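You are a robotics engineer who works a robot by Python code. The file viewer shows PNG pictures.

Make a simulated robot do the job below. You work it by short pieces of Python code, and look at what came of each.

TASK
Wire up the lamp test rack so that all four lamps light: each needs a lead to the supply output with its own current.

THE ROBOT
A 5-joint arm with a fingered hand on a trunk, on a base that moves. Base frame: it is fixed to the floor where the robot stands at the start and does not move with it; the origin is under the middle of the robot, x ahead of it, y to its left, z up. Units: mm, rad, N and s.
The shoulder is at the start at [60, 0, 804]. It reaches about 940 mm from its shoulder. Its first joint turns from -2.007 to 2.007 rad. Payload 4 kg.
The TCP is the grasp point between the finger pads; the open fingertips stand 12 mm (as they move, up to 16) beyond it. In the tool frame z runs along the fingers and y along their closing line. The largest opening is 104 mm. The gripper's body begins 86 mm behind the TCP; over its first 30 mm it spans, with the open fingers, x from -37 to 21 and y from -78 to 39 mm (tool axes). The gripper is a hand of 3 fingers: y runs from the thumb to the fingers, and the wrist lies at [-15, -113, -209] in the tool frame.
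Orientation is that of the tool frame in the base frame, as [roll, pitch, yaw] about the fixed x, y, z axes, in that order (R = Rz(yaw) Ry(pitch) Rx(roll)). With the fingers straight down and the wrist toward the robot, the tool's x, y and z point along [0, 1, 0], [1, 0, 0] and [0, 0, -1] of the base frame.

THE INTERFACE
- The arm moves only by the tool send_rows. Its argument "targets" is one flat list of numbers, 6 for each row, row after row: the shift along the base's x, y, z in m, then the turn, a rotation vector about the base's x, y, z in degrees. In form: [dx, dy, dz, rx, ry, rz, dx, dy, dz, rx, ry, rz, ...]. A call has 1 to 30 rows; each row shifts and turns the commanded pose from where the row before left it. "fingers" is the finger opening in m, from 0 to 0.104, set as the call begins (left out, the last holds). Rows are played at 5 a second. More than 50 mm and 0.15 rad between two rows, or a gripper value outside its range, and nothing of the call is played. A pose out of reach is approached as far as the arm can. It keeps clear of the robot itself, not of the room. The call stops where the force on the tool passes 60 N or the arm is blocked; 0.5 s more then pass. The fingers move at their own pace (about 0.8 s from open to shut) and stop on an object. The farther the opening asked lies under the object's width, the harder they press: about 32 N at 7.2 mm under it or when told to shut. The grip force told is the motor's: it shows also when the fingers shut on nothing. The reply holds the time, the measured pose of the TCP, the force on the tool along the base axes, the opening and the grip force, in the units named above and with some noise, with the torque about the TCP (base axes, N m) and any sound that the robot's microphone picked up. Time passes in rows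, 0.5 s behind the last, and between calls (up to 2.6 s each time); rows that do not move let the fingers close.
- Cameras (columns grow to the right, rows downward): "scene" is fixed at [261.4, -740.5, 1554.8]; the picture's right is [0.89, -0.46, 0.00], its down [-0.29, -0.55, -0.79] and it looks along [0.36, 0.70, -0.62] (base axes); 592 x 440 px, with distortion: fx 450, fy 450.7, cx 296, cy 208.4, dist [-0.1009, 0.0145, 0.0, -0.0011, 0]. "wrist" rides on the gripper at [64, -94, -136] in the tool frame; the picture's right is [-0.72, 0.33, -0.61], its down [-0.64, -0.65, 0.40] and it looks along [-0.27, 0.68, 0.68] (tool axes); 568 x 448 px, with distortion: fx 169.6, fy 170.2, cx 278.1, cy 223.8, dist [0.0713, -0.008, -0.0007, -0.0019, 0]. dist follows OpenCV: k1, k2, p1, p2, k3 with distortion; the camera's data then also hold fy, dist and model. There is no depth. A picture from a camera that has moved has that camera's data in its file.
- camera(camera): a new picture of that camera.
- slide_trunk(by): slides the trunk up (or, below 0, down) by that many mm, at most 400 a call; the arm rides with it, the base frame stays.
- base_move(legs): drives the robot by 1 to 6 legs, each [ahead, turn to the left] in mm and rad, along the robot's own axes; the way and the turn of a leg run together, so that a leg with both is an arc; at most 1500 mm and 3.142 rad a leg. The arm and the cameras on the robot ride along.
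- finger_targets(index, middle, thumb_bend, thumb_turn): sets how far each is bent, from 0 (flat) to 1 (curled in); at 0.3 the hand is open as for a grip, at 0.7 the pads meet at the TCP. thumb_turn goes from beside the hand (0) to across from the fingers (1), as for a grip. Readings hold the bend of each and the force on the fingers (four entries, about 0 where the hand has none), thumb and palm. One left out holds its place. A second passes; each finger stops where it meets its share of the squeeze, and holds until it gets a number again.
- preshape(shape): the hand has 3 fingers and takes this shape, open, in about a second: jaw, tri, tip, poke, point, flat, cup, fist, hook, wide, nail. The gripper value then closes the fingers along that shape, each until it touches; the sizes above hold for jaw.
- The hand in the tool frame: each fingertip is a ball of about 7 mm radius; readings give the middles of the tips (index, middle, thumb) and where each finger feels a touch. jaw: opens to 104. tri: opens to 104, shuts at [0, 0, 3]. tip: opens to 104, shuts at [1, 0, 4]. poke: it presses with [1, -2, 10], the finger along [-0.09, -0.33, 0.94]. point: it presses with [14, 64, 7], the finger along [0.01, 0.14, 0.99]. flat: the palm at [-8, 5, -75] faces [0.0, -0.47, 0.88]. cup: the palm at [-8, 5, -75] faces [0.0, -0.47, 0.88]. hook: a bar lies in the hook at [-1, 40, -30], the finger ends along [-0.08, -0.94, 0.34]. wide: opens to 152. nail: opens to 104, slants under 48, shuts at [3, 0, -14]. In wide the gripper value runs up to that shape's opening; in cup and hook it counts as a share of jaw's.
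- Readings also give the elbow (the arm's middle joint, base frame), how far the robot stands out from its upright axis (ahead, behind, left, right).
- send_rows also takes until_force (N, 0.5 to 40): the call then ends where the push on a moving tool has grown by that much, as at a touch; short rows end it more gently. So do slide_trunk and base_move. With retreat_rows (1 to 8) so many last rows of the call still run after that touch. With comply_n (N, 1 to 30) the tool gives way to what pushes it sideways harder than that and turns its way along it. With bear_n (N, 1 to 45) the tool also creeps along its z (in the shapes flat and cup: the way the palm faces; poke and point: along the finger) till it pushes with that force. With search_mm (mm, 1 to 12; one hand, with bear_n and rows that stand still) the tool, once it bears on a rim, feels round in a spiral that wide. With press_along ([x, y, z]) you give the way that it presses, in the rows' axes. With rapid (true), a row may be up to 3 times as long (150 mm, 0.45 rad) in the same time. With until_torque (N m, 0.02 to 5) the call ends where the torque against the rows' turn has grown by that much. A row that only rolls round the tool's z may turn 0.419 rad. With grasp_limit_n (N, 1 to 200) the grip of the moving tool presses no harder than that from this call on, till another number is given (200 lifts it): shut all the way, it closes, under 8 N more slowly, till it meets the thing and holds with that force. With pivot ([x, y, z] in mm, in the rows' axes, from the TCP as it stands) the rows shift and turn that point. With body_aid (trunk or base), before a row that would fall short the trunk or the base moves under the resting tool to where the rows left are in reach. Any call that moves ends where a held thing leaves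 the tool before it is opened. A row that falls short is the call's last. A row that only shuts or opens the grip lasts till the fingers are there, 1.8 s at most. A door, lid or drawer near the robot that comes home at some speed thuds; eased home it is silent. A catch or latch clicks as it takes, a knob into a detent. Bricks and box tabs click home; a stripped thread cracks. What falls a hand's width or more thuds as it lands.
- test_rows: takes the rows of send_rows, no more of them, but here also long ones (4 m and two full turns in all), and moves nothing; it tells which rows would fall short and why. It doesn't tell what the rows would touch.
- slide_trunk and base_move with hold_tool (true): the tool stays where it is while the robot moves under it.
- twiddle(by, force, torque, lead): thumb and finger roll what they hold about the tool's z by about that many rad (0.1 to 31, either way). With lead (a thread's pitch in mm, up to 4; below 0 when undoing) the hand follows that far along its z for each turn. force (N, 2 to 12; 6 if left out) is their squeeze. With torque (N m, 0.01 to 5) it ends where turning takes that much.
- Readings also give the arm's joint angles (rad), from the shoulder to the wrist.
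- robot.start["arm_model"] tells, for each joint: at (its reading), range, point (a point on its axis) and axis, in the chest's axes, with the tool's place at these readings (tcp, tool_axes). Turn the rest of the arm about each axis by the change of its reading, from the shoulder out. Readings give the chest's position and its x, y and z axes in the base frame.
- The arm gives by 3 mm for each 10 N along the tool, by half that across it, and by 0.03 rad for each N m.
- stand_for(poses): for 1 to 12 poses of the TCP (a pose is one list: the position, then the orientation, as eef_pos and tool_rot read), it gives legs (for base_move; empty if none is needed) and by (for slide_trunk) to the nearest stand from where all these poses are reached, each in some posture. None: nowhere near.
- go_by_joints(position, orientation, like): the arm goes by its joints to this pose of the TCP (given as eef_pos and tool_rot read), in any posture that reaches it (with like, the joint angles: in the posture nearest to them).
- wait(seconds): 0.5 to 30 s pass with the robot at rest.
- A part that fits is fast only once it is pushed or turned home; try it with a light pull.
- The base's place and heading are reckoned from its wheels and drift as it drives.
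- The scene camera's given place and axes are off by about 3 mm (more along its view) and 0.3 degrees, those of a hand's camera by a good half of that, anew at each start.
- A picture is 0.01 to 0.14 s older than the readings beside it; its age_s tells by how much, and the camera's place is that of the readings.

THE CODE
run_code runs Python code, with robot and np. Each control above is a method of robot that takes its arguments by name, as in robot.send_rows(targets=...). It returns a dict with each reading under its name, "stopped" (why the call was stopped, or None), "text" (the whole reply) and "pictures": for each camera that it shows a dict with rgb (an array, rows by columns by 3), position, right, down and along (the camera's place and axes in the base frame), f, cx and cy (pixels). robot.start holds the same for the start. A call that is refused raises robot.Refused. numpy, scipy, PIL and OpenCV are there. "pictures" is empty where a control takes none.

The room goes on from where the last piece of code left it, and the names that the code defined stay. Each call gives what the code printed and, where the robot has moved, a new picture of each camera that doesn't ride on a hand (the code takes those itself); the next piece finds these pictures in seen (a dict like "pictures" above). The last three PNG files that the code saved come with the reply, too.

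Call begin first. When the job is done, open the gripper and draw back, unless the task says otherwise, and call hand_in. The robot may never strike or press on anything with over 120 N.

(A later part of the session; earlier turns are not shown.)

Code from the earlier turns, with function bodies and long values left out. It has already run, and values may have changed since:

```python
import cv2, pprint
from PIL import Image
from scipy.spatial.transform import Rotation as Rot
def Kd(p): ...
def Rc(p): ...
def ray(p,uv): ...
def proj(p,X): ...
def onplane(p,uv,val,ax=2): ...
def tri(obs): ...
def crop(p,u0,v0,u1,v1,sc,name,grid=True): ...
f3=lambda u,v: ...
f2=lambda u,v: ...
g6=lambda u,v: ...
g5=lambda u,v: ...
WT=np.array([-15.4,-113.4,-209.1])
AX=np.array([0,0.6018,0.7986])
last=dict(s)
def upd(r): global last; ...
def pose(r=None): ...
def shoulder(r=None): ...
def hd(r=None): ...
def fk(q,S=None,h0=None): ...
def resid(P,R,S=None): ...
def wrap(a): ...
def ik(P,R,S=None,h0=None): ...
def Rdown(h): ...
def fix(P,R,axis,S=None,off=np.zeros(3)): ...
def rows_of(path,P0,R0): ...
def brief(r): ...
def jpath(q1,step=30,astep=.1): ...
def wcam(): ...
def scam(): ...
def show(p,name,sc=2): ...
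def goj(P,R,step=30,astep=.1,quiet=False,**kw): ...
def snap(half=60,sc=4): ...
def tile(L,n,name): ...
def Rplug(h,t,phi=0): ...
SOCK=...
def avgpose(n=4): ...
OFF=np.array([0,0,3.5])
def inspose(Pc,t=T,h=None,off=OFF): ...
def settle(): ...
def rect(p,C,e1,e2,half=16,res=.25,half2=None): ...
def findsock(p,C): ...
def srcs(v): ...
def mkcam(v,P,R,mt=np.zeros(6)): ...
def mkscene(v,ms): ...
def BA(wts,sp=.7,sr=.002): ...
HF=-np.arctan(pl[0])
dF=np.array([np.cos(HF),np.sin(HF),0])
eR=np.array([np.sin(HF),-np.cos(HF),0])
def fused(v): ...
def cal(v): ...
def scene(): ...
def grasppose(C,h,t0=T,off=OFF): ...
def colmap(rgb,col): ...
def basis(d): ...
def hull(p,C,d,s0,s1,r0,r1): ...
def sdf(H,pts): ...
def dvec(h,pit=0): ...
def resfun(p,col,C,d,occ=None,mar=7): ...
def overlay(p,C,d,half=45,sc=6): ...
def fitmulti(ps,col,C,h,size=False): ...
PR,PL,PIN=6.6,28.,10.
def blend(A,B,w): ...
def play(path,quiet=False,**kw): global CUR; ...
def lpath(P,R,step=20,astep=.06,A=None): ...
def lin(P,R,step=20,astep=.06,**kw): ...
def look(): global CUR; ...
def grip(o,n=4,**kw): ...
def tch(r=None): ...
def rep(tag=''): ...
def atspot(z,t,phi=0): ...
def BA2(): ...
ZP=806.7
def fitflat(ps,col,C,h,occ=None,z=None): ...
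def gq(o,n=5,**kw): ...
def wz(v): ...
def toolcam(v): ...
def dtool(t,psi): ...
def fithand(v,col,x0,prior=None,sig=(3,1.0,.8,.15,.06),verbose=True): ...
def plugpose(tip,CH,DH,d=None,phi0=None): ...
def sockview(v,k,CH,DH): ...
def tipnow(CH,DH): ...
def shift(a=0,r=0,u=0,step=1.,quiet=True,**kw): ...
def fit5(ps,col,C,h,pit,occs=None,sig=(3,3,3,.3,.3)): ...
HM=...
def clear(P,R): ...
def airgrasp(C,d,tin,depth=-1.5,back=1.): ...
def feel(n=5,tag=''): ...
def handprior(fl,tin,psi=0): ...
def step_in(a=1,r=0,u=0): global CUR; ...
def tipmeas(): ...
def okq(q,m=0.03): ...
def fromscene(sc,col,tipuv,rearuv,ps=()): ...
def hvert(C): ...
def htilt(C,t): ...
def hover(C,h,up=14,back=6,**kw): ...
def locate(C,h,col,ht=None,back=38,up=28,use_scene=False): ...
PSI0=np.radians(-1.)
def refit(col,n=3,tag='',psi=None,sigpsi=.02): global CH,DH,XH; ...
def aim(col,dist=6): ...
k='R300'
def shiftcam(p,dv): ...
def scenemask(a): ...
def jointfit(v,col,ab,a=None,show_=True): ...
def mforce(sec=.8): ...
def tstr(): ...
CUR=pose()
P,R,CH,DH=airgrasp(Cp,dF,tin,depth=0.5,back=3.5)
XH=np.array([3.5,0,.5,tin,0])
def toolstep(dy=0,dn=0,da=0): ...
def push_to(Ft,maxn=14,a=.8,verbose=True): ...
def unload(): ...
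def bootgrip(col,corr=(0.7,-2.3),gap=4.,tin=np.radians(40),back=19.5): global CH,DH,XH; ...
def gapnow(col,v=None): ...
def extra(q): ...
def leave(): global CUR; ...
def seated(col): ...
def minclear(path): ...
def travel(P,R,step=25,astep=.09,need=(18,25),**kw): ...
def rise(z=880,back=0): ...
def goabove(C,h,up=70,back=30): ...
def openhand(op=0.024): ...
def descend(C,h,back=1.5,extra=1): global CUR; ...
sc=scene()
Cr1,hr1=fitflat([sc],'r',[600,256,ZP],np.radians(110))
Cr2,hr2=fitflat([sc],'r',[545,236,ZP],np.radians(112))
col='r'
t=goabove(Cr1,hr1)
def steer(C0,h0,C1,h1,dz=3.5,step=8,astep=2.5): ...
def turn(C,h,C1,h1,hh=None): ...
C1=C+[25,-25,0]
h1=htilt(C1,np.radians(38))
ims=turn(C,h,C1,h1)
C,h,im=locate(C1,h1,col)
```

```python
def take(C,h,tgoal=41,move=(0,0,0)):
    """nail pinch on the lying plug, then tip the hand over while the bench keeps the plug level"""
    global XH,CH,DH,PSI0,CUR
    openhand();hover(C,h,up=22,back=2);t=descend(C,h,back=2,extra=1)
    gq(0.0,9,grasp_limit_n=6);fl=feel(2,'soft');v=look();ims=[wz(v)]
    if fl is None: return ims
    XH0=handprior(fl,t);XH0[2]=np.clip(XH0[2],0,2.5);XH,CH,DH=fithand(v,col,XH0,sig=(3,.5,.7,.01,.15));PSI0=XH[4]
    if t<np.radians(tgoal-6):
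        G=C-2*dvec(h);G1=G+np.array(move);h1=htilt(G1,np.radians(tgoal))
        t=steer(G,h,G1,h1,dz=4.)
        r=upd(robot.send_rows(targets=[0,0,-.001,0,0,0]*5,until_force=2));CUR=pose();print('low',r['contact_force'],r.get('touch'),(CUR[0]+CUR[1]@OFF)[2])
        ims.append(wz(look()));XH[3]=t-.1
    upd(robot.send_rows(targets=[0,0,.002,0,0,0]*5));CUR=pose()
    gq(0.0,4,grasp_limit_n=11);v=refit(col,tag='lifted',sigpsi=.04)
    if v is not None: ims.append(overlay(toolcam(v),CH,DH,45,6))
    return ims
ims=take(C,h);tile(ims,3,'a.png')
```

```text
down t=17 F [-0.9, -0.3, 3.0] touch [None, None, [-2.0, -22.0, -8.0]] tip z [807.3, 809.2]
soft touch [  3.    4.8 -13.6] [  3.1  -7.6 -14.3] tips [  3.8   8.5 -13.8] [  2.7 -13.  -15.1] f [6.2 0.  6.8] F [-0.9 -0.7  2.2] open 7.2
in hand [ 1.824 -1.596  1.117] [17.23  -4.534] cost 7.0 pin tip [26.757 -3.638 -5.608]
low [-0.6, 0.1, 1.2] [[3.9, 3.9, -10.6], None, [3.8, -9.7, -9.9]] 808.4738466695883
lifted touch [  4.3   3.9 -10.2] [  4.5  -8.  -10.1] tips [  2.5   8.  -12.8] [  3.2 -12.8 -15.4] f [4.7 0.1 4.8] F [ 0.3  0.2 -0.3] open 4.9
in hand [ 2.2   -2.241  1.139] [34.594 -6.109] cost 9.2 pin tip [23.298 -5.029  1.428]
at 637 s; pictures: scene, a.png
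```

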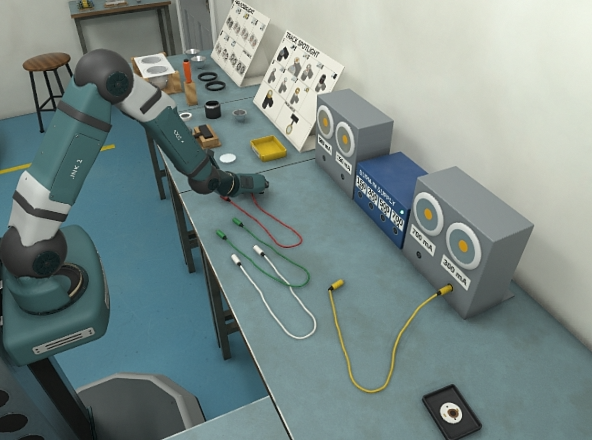

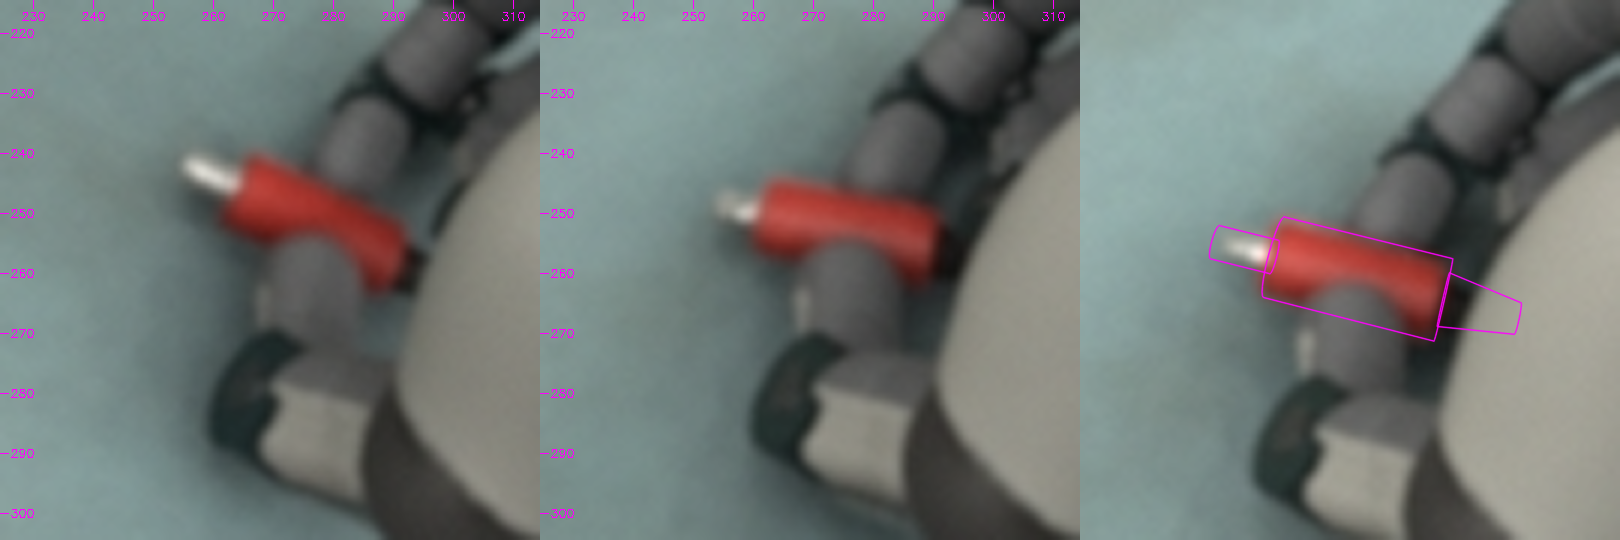

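```python
k='S150'
def carry(tipgoal,d=None,step=10,astep=.05):
    """move the held plug's tip to tipgoal and its direction to d, by the shortest turn, arm-feasible all the way"""
    d=dF if d is None else d
    P,R=CUR;off=CH+(PL/2+PIN)*DH;G0=P+R@CH;d0=R@DH;G1=np.array(tipgoal)-(PL/2+PIN)*d
    ang=np.arccos(np.clip(d0@d,-1,1));ax=np.cross(d0,d);ax/=np.linalg.norm(ax)+1e-12
    n=max(1,int(np.ceil(max(np.linalg.norm(G1-G0)/step,ang/astep*1.6))));path=[];Rp=R
    for i in range(1,n+1):
        Rp=Rot.from_rotvec(ax*ang/n).as_matrix()@Rp;Pp,Rp,_=fix(G0+(G1-G0)*i/n,Rp,Rp@DH,None,CH);assert okq(ik(Pp,Rp),0.),ik(Pp,Rp);path.append((Pp,Rp))
    return path
P,R=CUR;G=P+R@CH;print(G,R@DH)
pa=carry(G+[0,0,12]+24*dvec(np.radians(70)),dvec(np.radians(70)),step=4);play(pa,quiet=True)
pa=carry([720,130,832],dvec(np.radians(40)));print(len(pa),minclear(pa));play(pa,quiet=True)
v=refit(col,tag='half',sigpsi=.04);ims=[overlay(toolcam(v),CH,DH,45,6)]
gq(0.0,4,grasp_limit_n=12);v=refit(col,tag='half',sigpsi=.04);ims.append(overlay(toolcam(v),CH,DH,45,6));tile(ims,2,'a.png')
```

```text
[623.202 239.984 815.542] [0.241 0.964 0.11 ]
17 (12, 126)
half touch [ 4.2  3.9 -8.9] [  5.1  -7.7 -10.3] tips [  3.4   9.  -12.6] [  3.1 -12.8 -15.3] f [4.9 0.  4.9] F [0.3 0.7 0. ] open 4.8
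in hand [ 2.807 -2.26   1.876] [30.504 -5.493] cost 13.5 pin tip [24.538 -4.826  0.861]
half touch [ 3.5  4.3 -9.2] [ 5.1 -8.  -9.8] tips [  3.4   9.  -12.6] [  3.1 -12.8 -15.3] f [4.9 0.  4.9] F [ 0.4 -0.4  0. ] open 4.8
in hand [ 2.85  -2.075  2.223] [30.19  -5.511] cost 12.2 pin tip [24.483 -4.653  1.061]
at 648 s; pictures: scene, a.png
```

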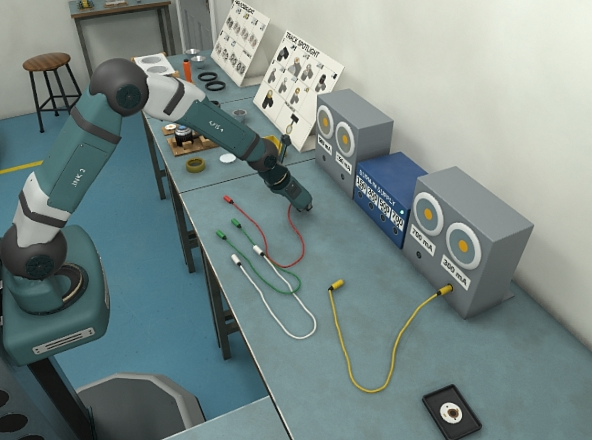

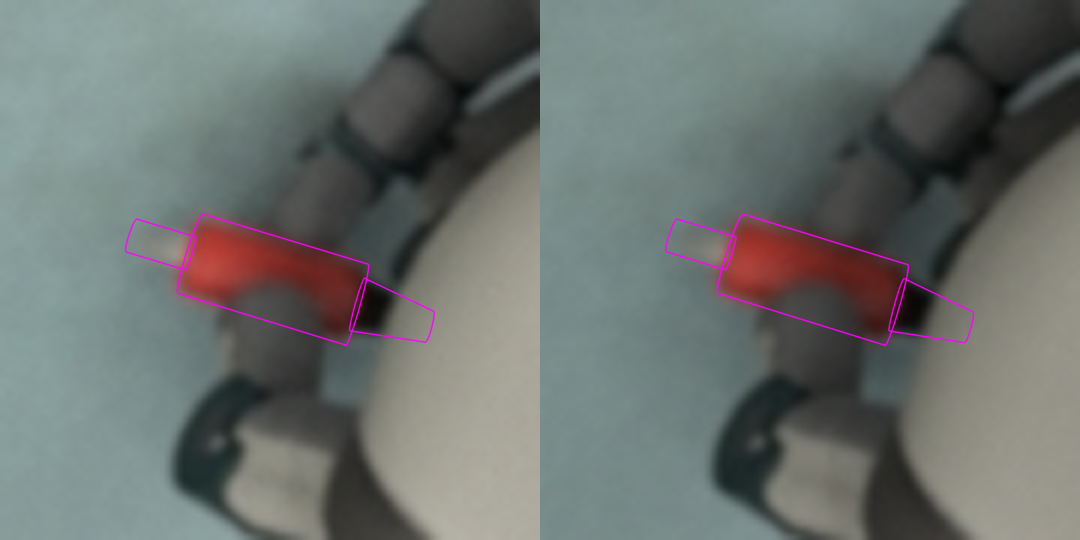

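```python
def laydown(C1,h1):
    global CUR
    P,R,t=grasppose(C1+[0,0,16],h1);lin(P,R,step=8,astep=.04,quiet=True)
    P,R,t=grasppose(C1+[0,0,-1],h1);r=upd(robot.send_rows(targets=rows_of(lpath(P,R,step=2),*CUR),until_force=2));CUR=pose()
    gq(0.024,3);lin(CUR[0]+[0,0,12],CUR[1],step=4,quiet=True)
C1=np.array([700,110,ZP]);h1=htilt(C1,np.radians(40));print(np.degrees(h1))
laydown(C1,h1)
C,h,im=locate(C1+2*dvec(h1),h1,col);Image.fromarray(im).save('a.png');print(np.degrees(grasppose(C,h)[2]))
```

```text
56.73678151859108
plug [700.176 113.596 806.7  ] 98.6
0.2107251194179593
at 659 s; pictures: scene, a.png
```

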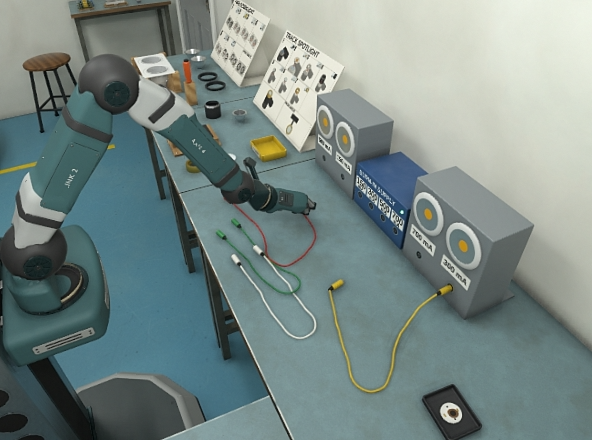

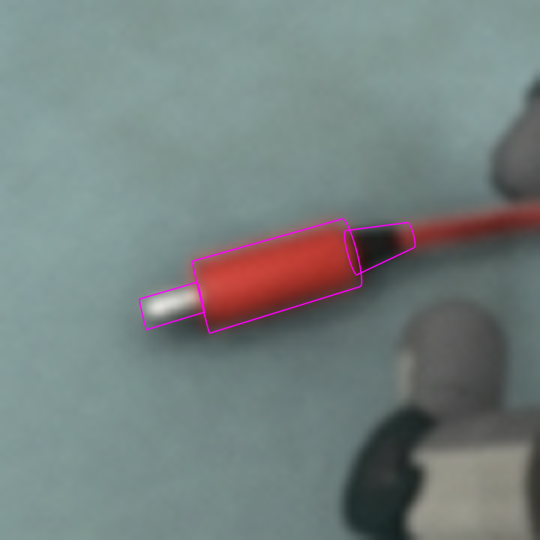

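```python
def take(C,h,tgoal=40,move=(0,0,0),dz=4.5,lim=8,extra=1):
    global XH,CH,DH,PSI0,CUR
    openhand();hover(C,h,up=22,back=2);t=descend(C,h,back=2,extra=extra)
    gq(0.0,9,grasp_limit_n=lim);fl=feel(2,'soft');v=look();ims=[wz(v)]
    if fl is None: return ims
    XH0=handprior(fl,t);XH0[2]=np.clip(XH0[2],0,2.5);XH,CH,DH=fithand(v,col,XH0,sig=(3,.5,.7,.01,.15));PSI0=XH[4]
    if t<np.radians(tgoal-10):
        G=C-2*dvec(h);G1=G+np.array(move);h1=htilt(G1,np.radians(tgoal))
        t=steer(G,h,G1,h1,dz=dz);XH[3]=t-.2
        v=refit(col,tag='tipped',sigpsi=.04);ims.append(wz(v))
    upd(robot.send_rows(targets=[0,0,.002,0,0,0]*5));CUR=pose()
    gq(0.0,4,grasp_limit_n=11);v=refit(col,tag='lifted',sigpsi=.04)
    if v is not None: ims.append(overlay(toolcam(v),CH,DH,45,6))
    return ims
ims=take(C,h,move=(20,5,0));tile(ims,3,'a.png')
```

```text
down t=0 F [-0.6, 0.2, 0.4] touch [None, None, [2.1, -19.9, -7.1]] tip z [809.0, 809.3]
soft touch [  3.9   5.6 -13.7] [  3.1  -7.  -15.7] tips [  4.1   9.9 -13.9] [  3.1 -12.6 -15.8] f [6.8 0.  6.4] F [0.3 0.  0.1] open 8.3
in hand [ 1.84  -1.033  0.636] [ 0.093 -0.443] cost 13.3 pin tip [ 28.338  -1.233 -13.622]
tipped touch [  2.    5.1 -11.3] [  3.9  -7.8 -11.9] tips [  3.2   8.4 -13.5] [  3.1 -12.6 -15.8] f [6.1 0.  6. ] F [0.  0.1 0.3] open 7.9
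in hand [ 3.026 -1.942  1.449] [27.647 -2.368] cost 12.1 pin tip [25.748 -3.059 -0.486]
lifted touch [ 4.   3.9 -9. ] [  5.2  -7.7 -10.2] tips [  5.    8.3 -13.3] [  3.3 -12.6 -14.2] f [9.  0.1 8.9] F [-0.2 -0.3 -0.1] open 6.0
in hand [ 3.299 -2.373  1.853] [29.024 -3.074] cost 12.2 pin tip [25.437 -3.836  0.547]
at 685 s; pictures: scene, a.png
```

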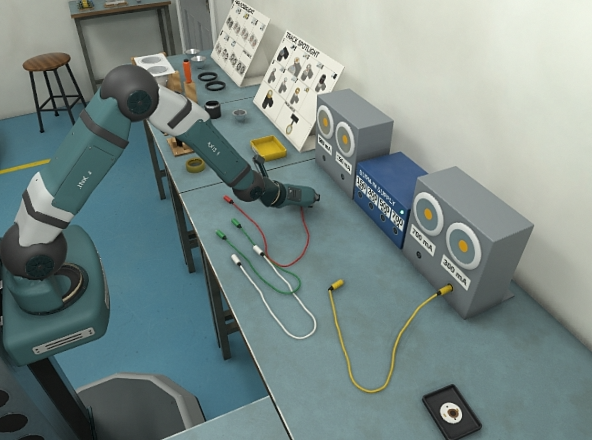

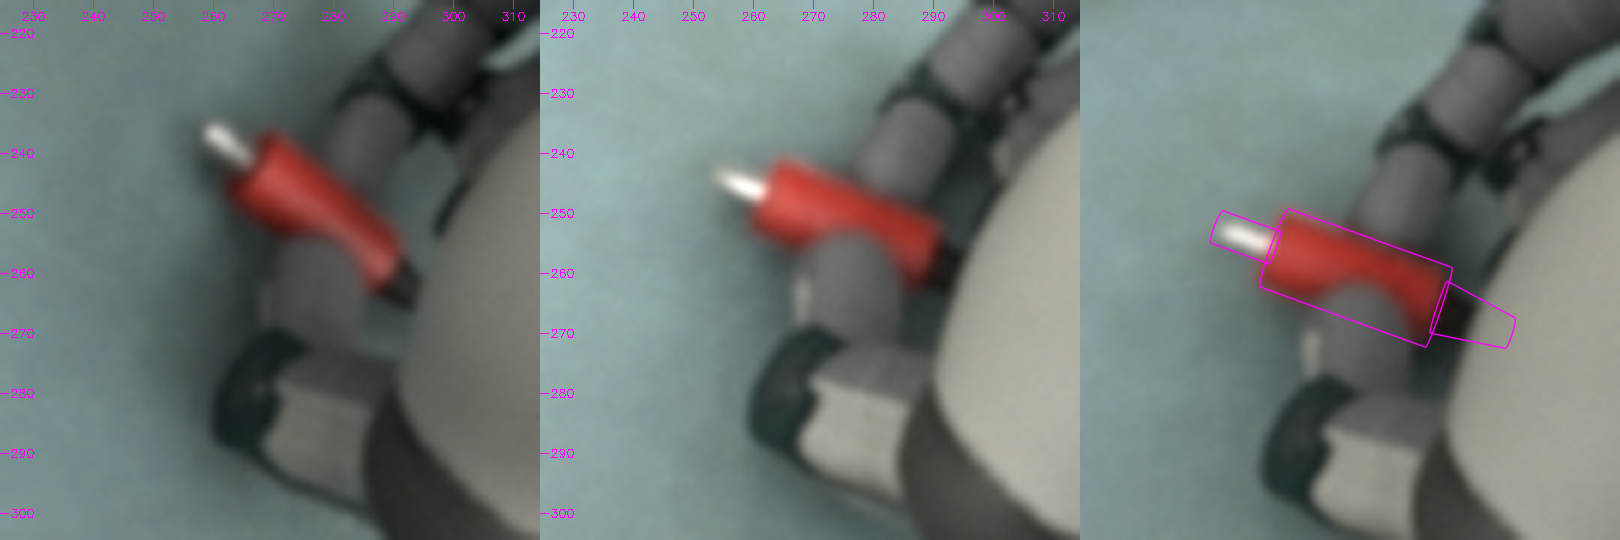

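```python
def tosocket(dist=40):
    P,R=CUR;G=P+R@CH;d0=R@DH;d0=dvec(np.arctan2(d0[1],d0[0]))
    play(carry(G+[0,0,max(0,828-G[2])]+24*d0,d0,step=4),quiet=True)
    pa=carry(SOCK[k]-dist*dF);print('carry',len(pa),minclear(pa));assert minclear(pa)[0]>4 and minclear(pa)[1]>8
    play(pa,quiet=True)
def lineup():
    out=aim(col,18)
    if out is None: return None
    out=aim(col,6)
    if out is None: return None
    v,e,ab=out;a=scene();x,C_,d_,ims=jointfit(v,col,ab,a)
    tile([cv2.resize(sockview(v,k,CH,DH),(720,720)),ims[1]],2,'a.png');return v,e,ab,x
tosocket();v=refit(col,tag='near',sigpsi=.04)
v,e,ab,x=lineup()
```

```text
carry 35 (16, 47)
near touch [ 6.5  4.1 -8.7] [  5.9  -8.3 -11.1] tips [  5.    8.3 -13.3] [  3.1 -13.  -15. ] f [9.2 0.  9. ] F [-0.4  0.3 -0.5] open 6.1
in hand [ 3.939 -2.479  2.465] [20.023  0.23 ] cost 14.8 pin tip [27.906 -2.367 -2.418]
aim touch [ 7.   4.1 -9.3] [  5.8  -7.9 -11.3] tips [  5.    8.3 -13.3] [  3.1 -13.  -15. ] f [9.2 0.  9.1] F [ 0.1  0.1 -0.1] open 6.1
in hand [ 3.697 -2.302  3.42 ] [14.905 -0.919] cost 14.6 pin tip [28.382 -2.746 -3.872]
tip [-18.9   1.4   0.6] socket seen off by right -0.6 down -1.3 (0.58) | dir [2.6 4.7] bench iDIP:20 mPIP:24 iPIP:25 | face cam:10 itip:38 ttip:38
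aim touch [ 6.9  4.  -8.9] [  5.9  -8.  -11.1] tips [  5.    8.3 -13.3] [  3.1 -13.  -15. ] f [9.2 0.  9. ] F [ 0.2  0.4 -0.3] open 6.1
in hand [ 3.498 -2.087  4.185] [14.943 -0.175] cost 19.4 pin tip [27.989 -2.171 -3.166]
tip [-6.5  0.6 -0.4] socket seen off by right -6.1 down -6.1 (0.28) | dir [ 0.6 -0.4] bench iDIP:23 mPIP:29 iPIP:29 | face cam:-18 tIP:25 ttip:25
joint [ 3.4 -1.8  4.7] [15.   0.1] [-0.  0. -0.] tip [-6.6  6.7 -1.1] dir [ 0.7 -0.6]
at 704 s; pictures: scene, a.png
```

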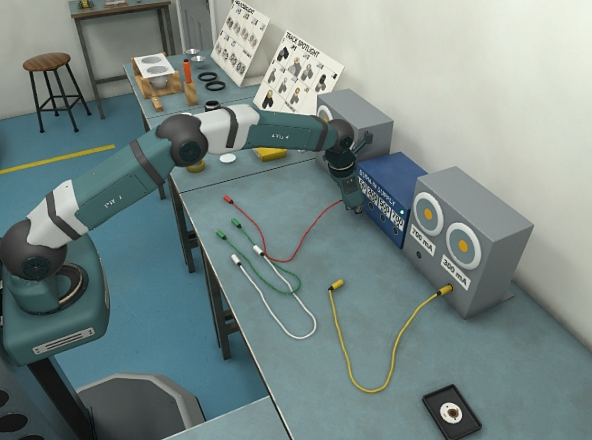

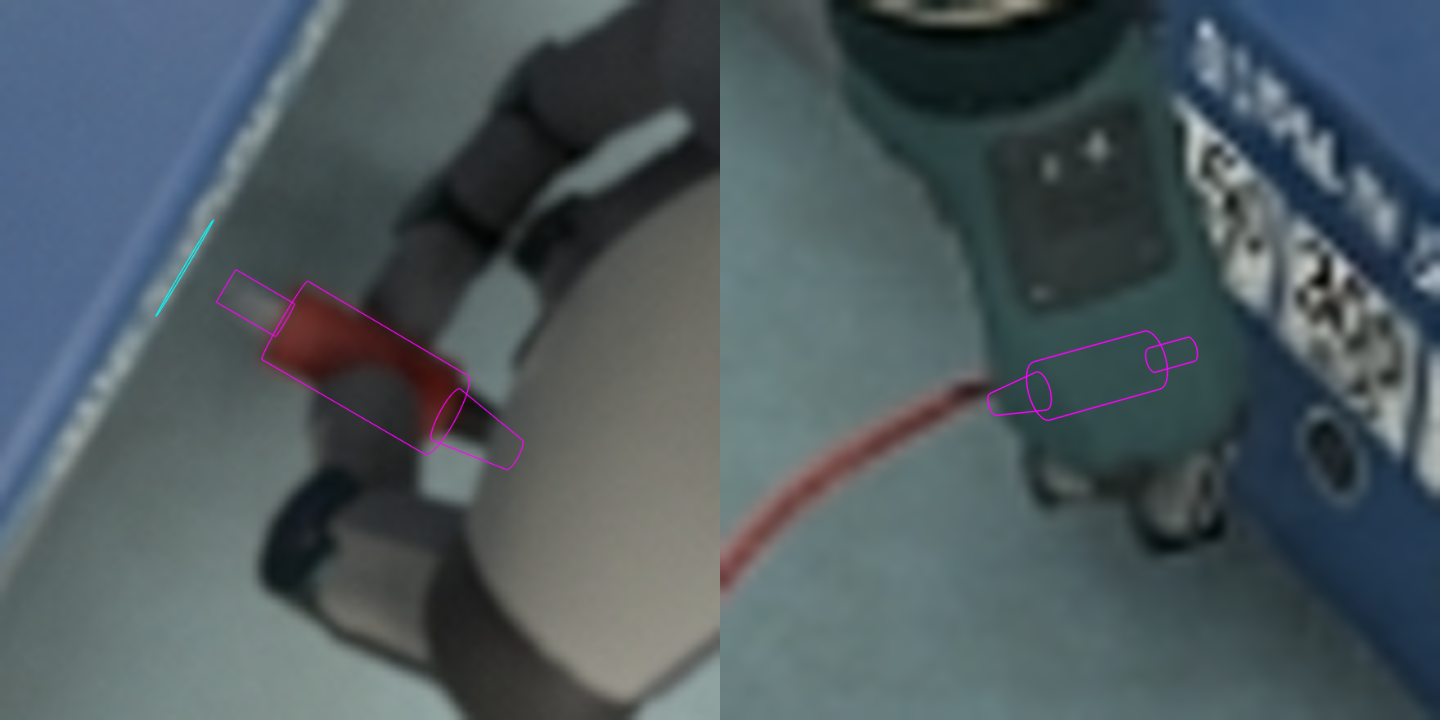

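```python
P,R=CUR;print('camera',P+R@np.array([66,-100,-142]))
def feed(Fmax=5,maxa=7.5,n=18):
    F=mforce(.6);ims=[]
    for i in range(n):
        lat=np.clip(F[1:]*.35,-.5,.5) if np.linalg.norm(F)>1.5 else (0,0)
        q=step_in(a=1.,r=lat[0],u=lat[1]);F=mforce(.7)
        if tipnow(CH,DH)[0]>-1.5: print(tipnow(CH,DH).round(1),tipmeas().round(1),F.round(1),tstr(),extra(q))
        if q['stopped'] or np.linalg.norm(F)>Fmax or tipnow(CH,DH)[0]>maxa: break
    return F
e=tipnow(CH,DH);step_in(a=2,r=-.3-e[1],u=-1.5-e[2])
F=feed();v=look();a=scene();u_,w_=proj(a,SOCK[k]).astype(int)
tile([crop(v,240,215,310,285,10,None),crop(a,u_-40,w_-30,u_+30,w_+40,10,None)],2,'a.png')
```

```text
camera [ 850.873   21.408 1018.287]
[-1.5 -0.3 -1.5] [-1.9 -1.2 -1.3] [ 0.1  0.7 -0.6] [[5.6, 4.4, -9.0], None, [4.8, -7.6, -10.8]] []
[-0.5 -0.3 -1.5] [-0.  -2.2 -0.8] [-0.2  0.1 -0.4] [[5.2, 3.5, -8.6], None, [5.2, -7.7, -11.6]] []
[ 0.5 -0.3 -1.5] [ 0.2 -0.7  0.5] [ 0.2 -0.5  0.1] [[3.3, 4.0, -10.4], None, [5.1, -8.2, -11.2]] []
[ 1.5 -0.3 -1.5] [ 1.9 -1.5 -1. ] [-2.9  1.3 -0.7] [[5.0, 4.5, -9.8], None, [2.1, -7.5, -13.1]] []
[ 2.5  0.2 -1.7] [ 2.3 -1.2 -1. ] [-2.7  1.1 -0.9] [[4.4, 3.8, -9.8], None, [2.3, -7.8, -13.5]] []
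[ 3.5  0.5 -2.1] [ 3.  -2.1 -2.1] [-2.8  0.9  0.6] [[3.1, 4.8, -10.3], None, [1.8, -8.5, -12.8]] []
[ 4.5  0.9 -1.9] [ 4.2 -2.7 -0.7] [-4.7  0.3 -0.2] [[2.1, 4.0, -11.3], None, [2.3, -8.1, -11.8]] []
[ 5.5  1.  -1.9] [ 4.3 -0.2 -1.4] [-5.1 -0.2 -0.1] [[2.0, 4.0, -10.7], None, [3.0, -7.9, -11.9]] []
at 718 s; pictures: scene, a.png
```

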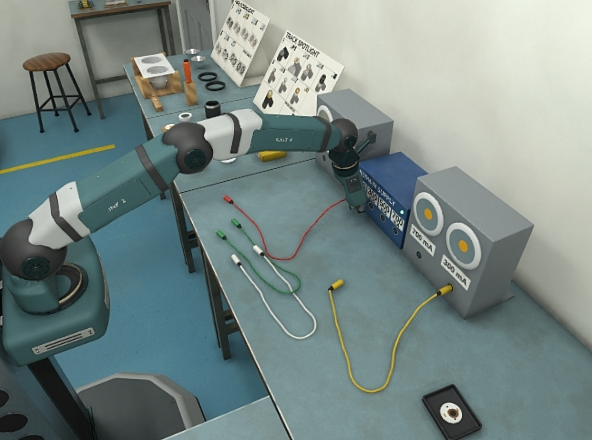

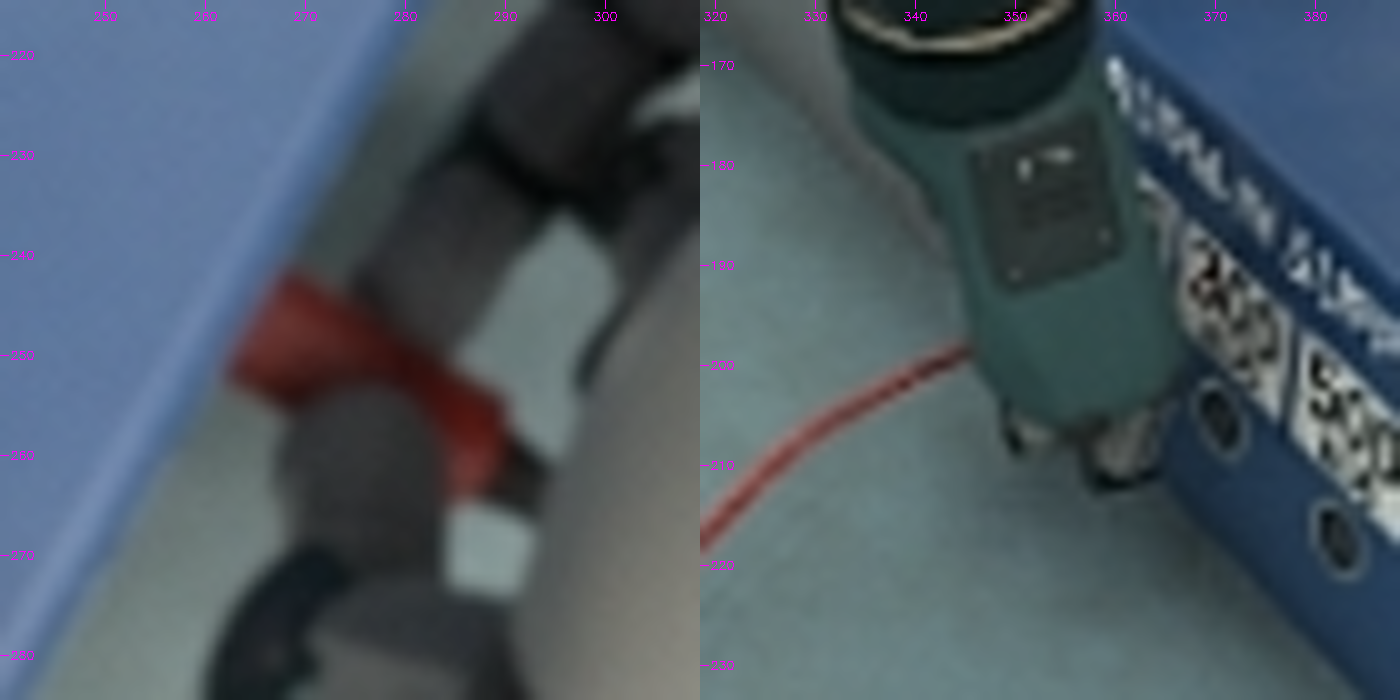

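```python
x_,C_,d_=fithand(v,col,XH,XH,sig=(3,.4,.7,.2,.04))
F=feed(Fmax=8,maxa=10.5,n=6);v=look();x_,C_,d_=fithand(v,col,XH,XH,sig=(3,.4,.7,.2,.04))
Image.fromarray(overlay(toolcam(v),CH,DH,35,10)).save('a.png')
```

```text
in hand [ 0.18  -1.97   4.821] [16.465  6.618] cost 25.3 pin tip [24.168  0.817 -2.869]
[ 6.1  0.4 -1.9] [ 4.6 -1.2 -1.4] [-5.5  0.6  0.2] [[3.1, 4.3, -10.9], None, [3.2, -8.1, -12.6]] []
[ 7.1  0.6 -1.8] [ 5.  -1.3 -1.4] [-7.   0.5 -0.6] [[2.5, 3.1, -11.8], None, [3.3, -7.5, -11.6]] []
[ 8.1  0.7 -2. ] [ 6.5 -0.7 -2.5] [-8.4  0.3  0. ] [[2.1, 4.4, -11.0], None, [2.9, -7.6, -12.3]] []
in hand [-6.642 -2.203  4.405] [7.469 0.509] cost 19.6 pin tip [19.137 -2.049 -7.676]
at 723 s; pictures: scene, a.png
```

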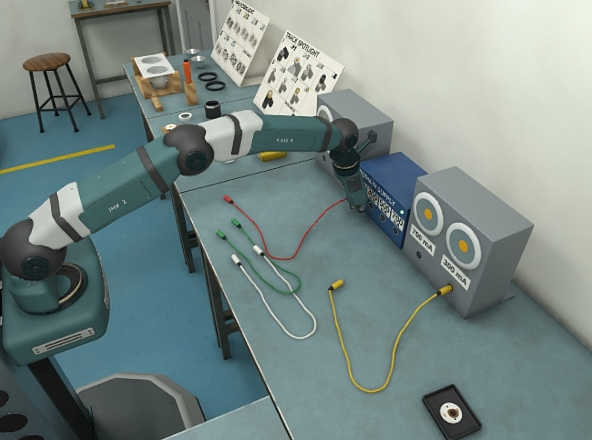

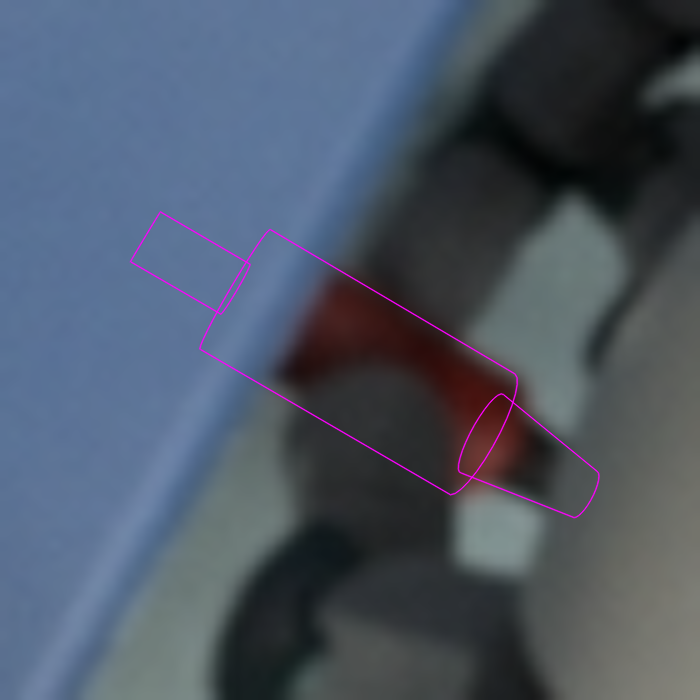

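```python
gq(0.0,4,grasp_limit_n=18);print(last['finger forces'])
F=feed(Fmax=13,maxa=15,n=7);v=look();print(last['finger forces'])
Image.fromarray(overlay(toolcam(v),CH,DH,35,10)).save('a.png')
```

```text
[16.5, 0.0, 0.1, 0.0, 19.6, 0.1]
[ 8.5 -0.3 -1.3] [ 8.6 -1.4 -0.9] [-4.4 -1.   1.8] [[2.1, 4.0, -10.1], None, [2.9, -8.1, -10.8]] []
[ 9.5 -0.7 -0.8] [ 8.8 -1.6 -0.9] [-8.7 -0.1  0.8] [[2.8, 4.1, -10.3], None, [3.3, -8.0, -10.8]] []
[10.5 -0.7 -0.5] [ 9.5 -1.2 -1.1] [-10.4  -0.3   0.5] [[3.6, 4.3, -10.0], None, [2.8, -8.6, -10.9]] []
[11.5 -0.8 -0.3] [ 9.5 -1.2 -1. ] [-10.4   0.2   0.2] [[3.4, 4.2, -9.7], None, [3.5, -7.8, -11.4]] []
[12.5 -0.7 -0.2] [ 9.9 -1.1  0.2] [-9.   1.1 -0.2] [[3.0, 4.4, -10.9], None, [3.4, -7.8, -11.9]] []
[13.5 -0.3 -0.3] [13.1 -2.7  0.2] [-8.8  0.6 -0.4] [[3.7, 4.2, -9.3], None, [3.3, -8.7, -12.1]] ['heard: snap']
[14.5 -0.1 -0.5] [13.3 -1.1 -1.1] [-9.5  0.4  0. ] [[2.9, 3.2, -9.7], None, [2.7, -8.8, -11.9]] []
[18.1, 0.0, 0.1, 0.1, 17.2, 0.1]
at 734 s; pictures: scene, a.png
```

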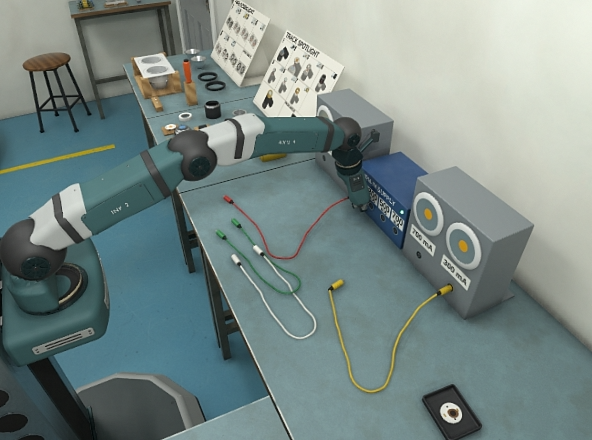

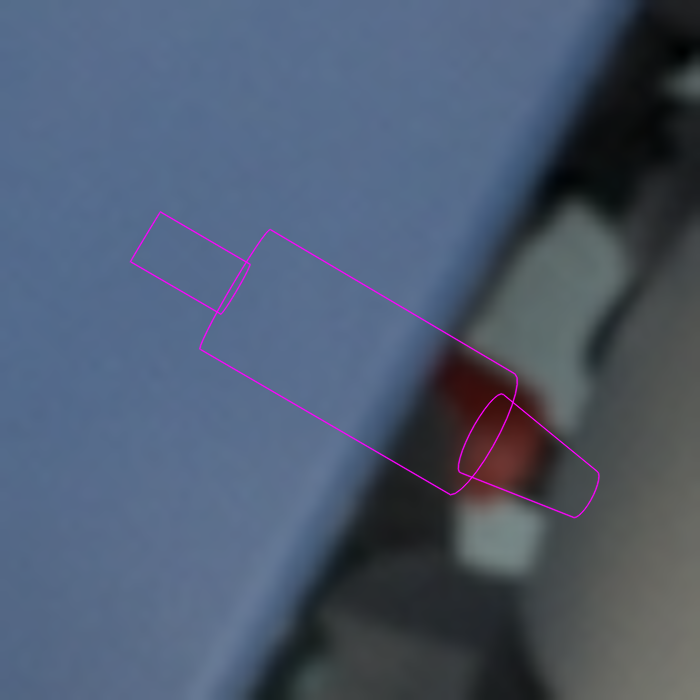

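```python
F=feed(Fmax=13,maxa=18,n=2);unload()
def leave():
    global CUR
    gq(0.004,2,grasp_limit_n=3)
    P,R=CUR;n=R@np.array([-DH[2],0,DH[0]])
    gq(0.024,2);lin(*fix(P-18*n-6*dF,R,dF)[:2],step=3,quiet=True)
    lin(*fix(P-30*n-70*dF+[0,0,15],R,dF)[:2],step=10,quiet=True)
leave();x=seated(col)
```

```text
[15.  -0.1 -0.6] [14.8 -0.2 -1. ] [-11.6   0.6  -1.8] [[1.9, 3.8, -9.5], None, [2.3, -8.3, -11.7]] []
[16.   0.1 -1.1] [15.3 -0.3 -1.4] [-14.6   1.6   0.1] [[0.7, 4.2, -9.8], None, [1.7, -7.7, -11.9]] []
unloaded [-0.8 -1.2 -0.8]
S150 front gap 0.9 right 0.4 up 1.0 [ 0.3 -4.7]
at 746 s; pictures: scene, a.png
```

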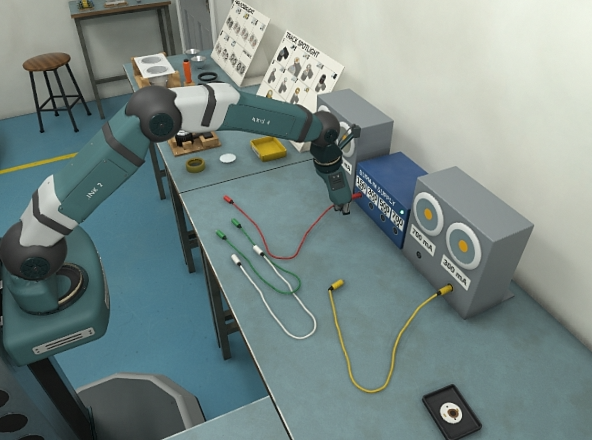

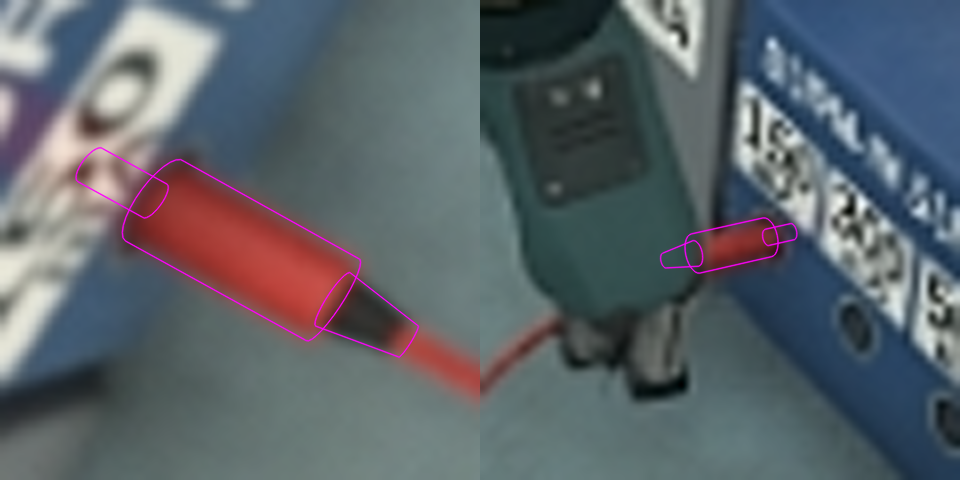

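```python
def blobs(sc,col,thr=.55):
    """thick blobs of a colour in the scene picture: the plug bodies"""
    m=cv2.resize(colmap(sc['rgb'],col),None,fx=4,fy=4,interpolation=cv2.INTER_CUBIC)>thr
    m=cv2.morphologyEx(m.astype(np.uint8),cv2.MORPH_OPEN,cv2.getStructuringElement(cv2.MORPH_ELLIPSE,(15,15)))
    n,lab,st,cen=cv2.connectedComponentsWithStats(m);out=[]
    for i in range(1,n):
        if not 250<st[i,4]<3000: continue
        yy,xx=np.nonzero(lab==i);pts=np.array([onplane(sc,((u+.5)/4-.5,(w+.5)/4-.5),ZP) for u,w in zip(xx[::9],yy[::9])])
        c=pts.mean(0)
        if not(410<c[0]<830 and -560<c[1]<330): continue
        e=np.linalg.svd(pts[:,:2]-c[:2])[2][0];out.append((c.round(1),float(np.degrees(np.arctan2(e[1],e[0]))%180)))
    return out
sc=scene();print(blobs(sc,'r'));crop(sc,200,170,360,310,7,'b.png')
Cr2=blobs(sc,'r')[0][0];hr2=np.radians(110)
goabove(Cr2,hr2);C,h,im=locate(Cr2,hr2,col);Image.fromarray(im).save('a.png')
```

```text
[(array([550.9, 230.6, 806.7]), 97.84654560860207)]
plug [549.165 226.858 806.7  ] 105.8
at 754 s; pictures: scene, b.png, a.png
```

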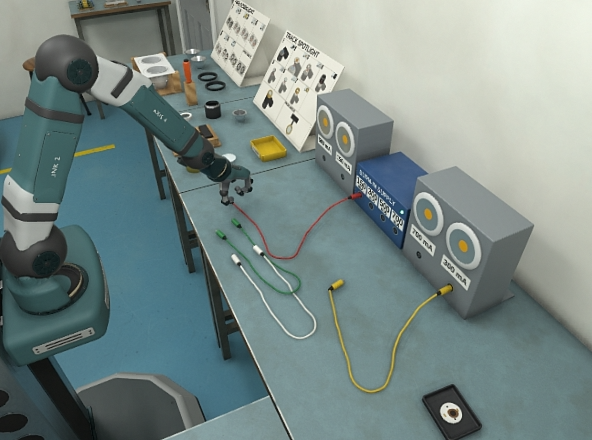

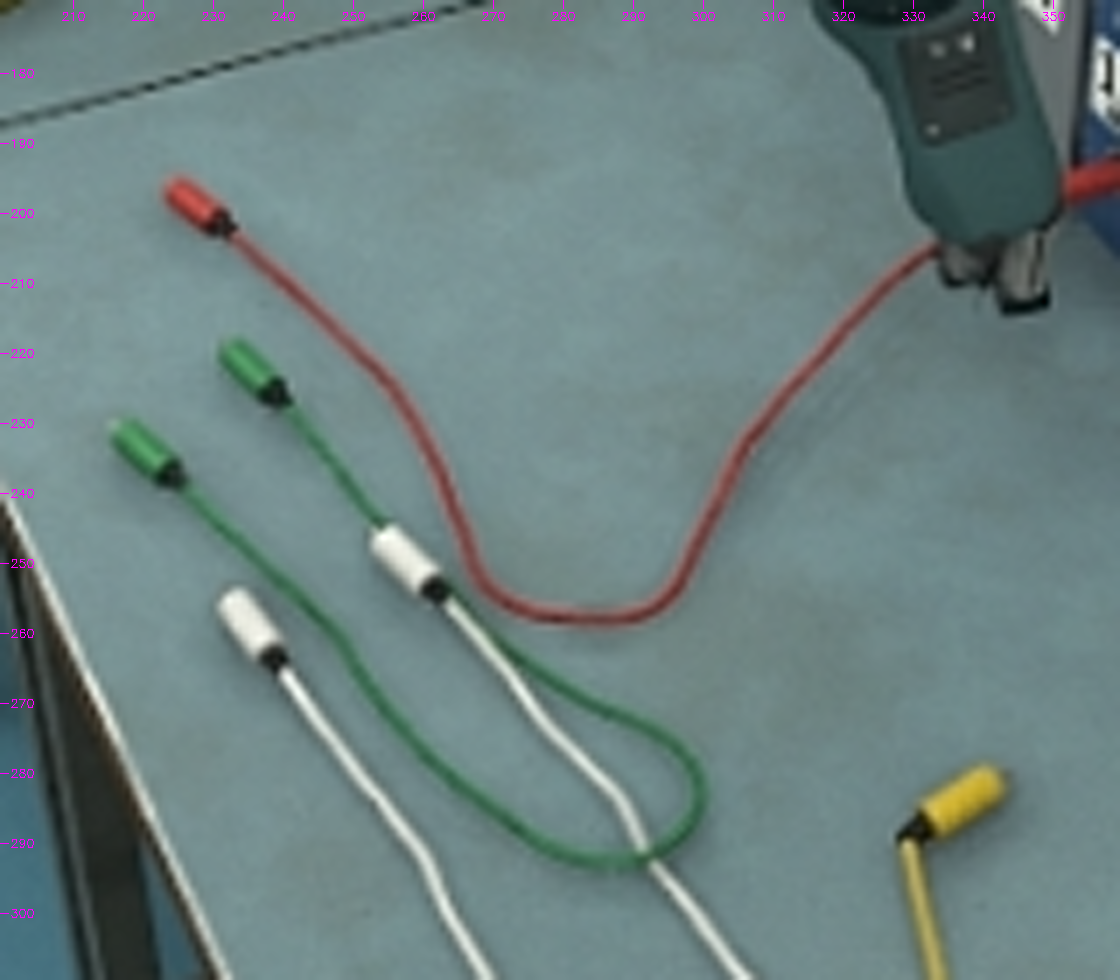

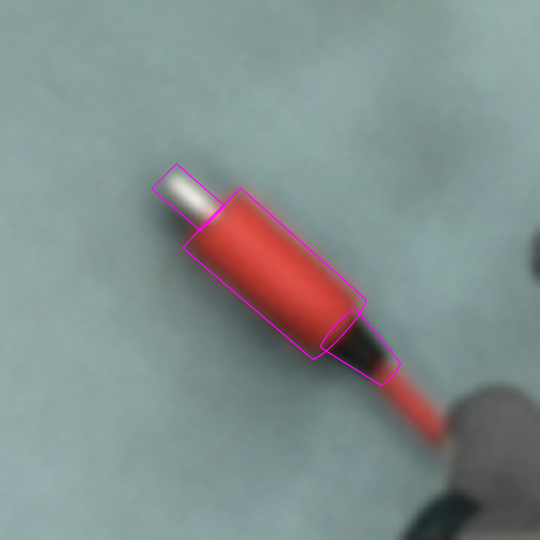

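```python
C1=np.array([715,190,ZP]);h1=htilt(C1,np.radians(39));print(np.degrees(h1))
ims=turn(C,h,C1,h1)
C,h,im=locate(C1,h1,col);ims.append(im);tile(ims,3,'a.png');print(np.degrees(grasppose(C,h)[2]))
```

```text
64.48309324282916
down t=6 F [0.1, -0.2, 0.9] touch [None, None, [-1.4, -21.9, -7.2]] tip z [807.7, 808.2]
soft touch [  4.    5.1 -13.7] [  2.8  -8.5 -13. ] tips [  4.2   9.7 -14.6] [  3.1 -12.7 -14. ] f [5.4 0.1 5.3] F [-0.7  0.2 -1. ] open 7.7
turned 39 touch [  3.7   4.4 -13.7] [  1.9  -7.8 -13.8] tips [  4.2   9.7 -14.6] [  3.1 -12.7 -14. ] f [5.4 0.  5.4] F [-0.2 -0.8  0.8] open 7.7
plug [715.822 189.624 806.7  ] 60.9
45.46448205676144
at 776 s; pictures: scene, a.png
```

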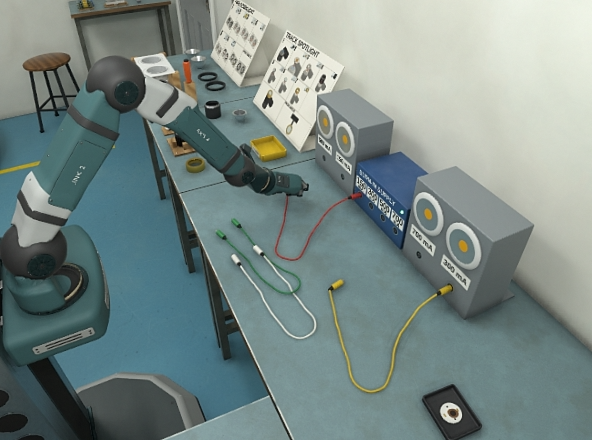

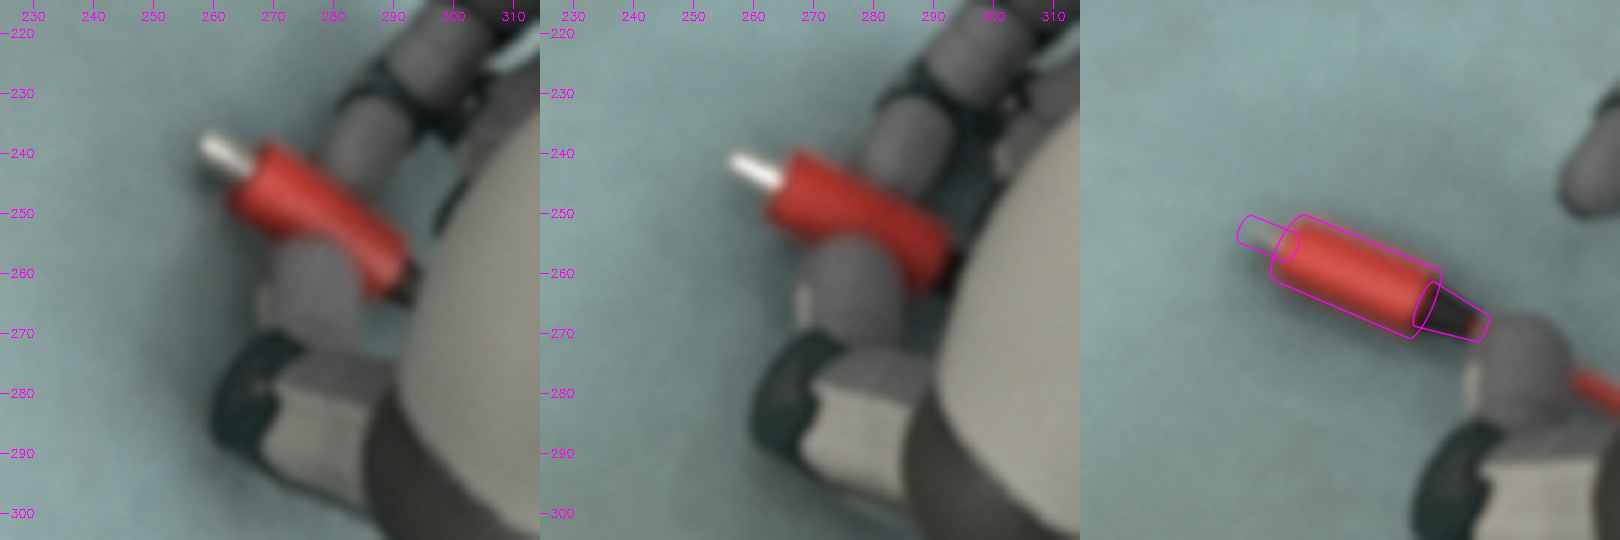

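```python
hh=htilt(C,np.radians(38));print(np.degrees(hh))
ims=take(C,hh,tgoal=38,lim=7);tile(ims,2,'a.png')
```

```text
65.05281926604005
down t=38 F [-0.4, -1.1, 1.9] touch [[-3.3, 22.8, -8.4], None, [-1.7, -22.0, -6.3]] tip z [808.7, 810.1]
soft touch [  2.2   8.8 -12.5] [  1.6  -8.2 -14. ] tips [  3.2  12.2 -14.4] [  2.7 -11.7 -14. ] f [3.1 0.  2.9] F [-0.1  0.4  1.4] open 10.4
in hand [3.528 1.199 0.664] [37.95   5.839] cost 15.6 pin tip [23.686  4.     3.065]
lifted touch [  2.9   7.2 -13.7] [  2.9  -6.1 -15.1] tips [  3.2  12.2 -14.4] [  2.7 -11.7 -14. ] f [3.3 0.1 3.2] F [ 0.2 -0.3 -0.1] open 10.6
in hand [ 3.337  0.881 -0.134] [39.487  8.233] cost 7.2 pin tip [23.465  4.796  2.801]
at 792 s; pictures: scene, a.png
```

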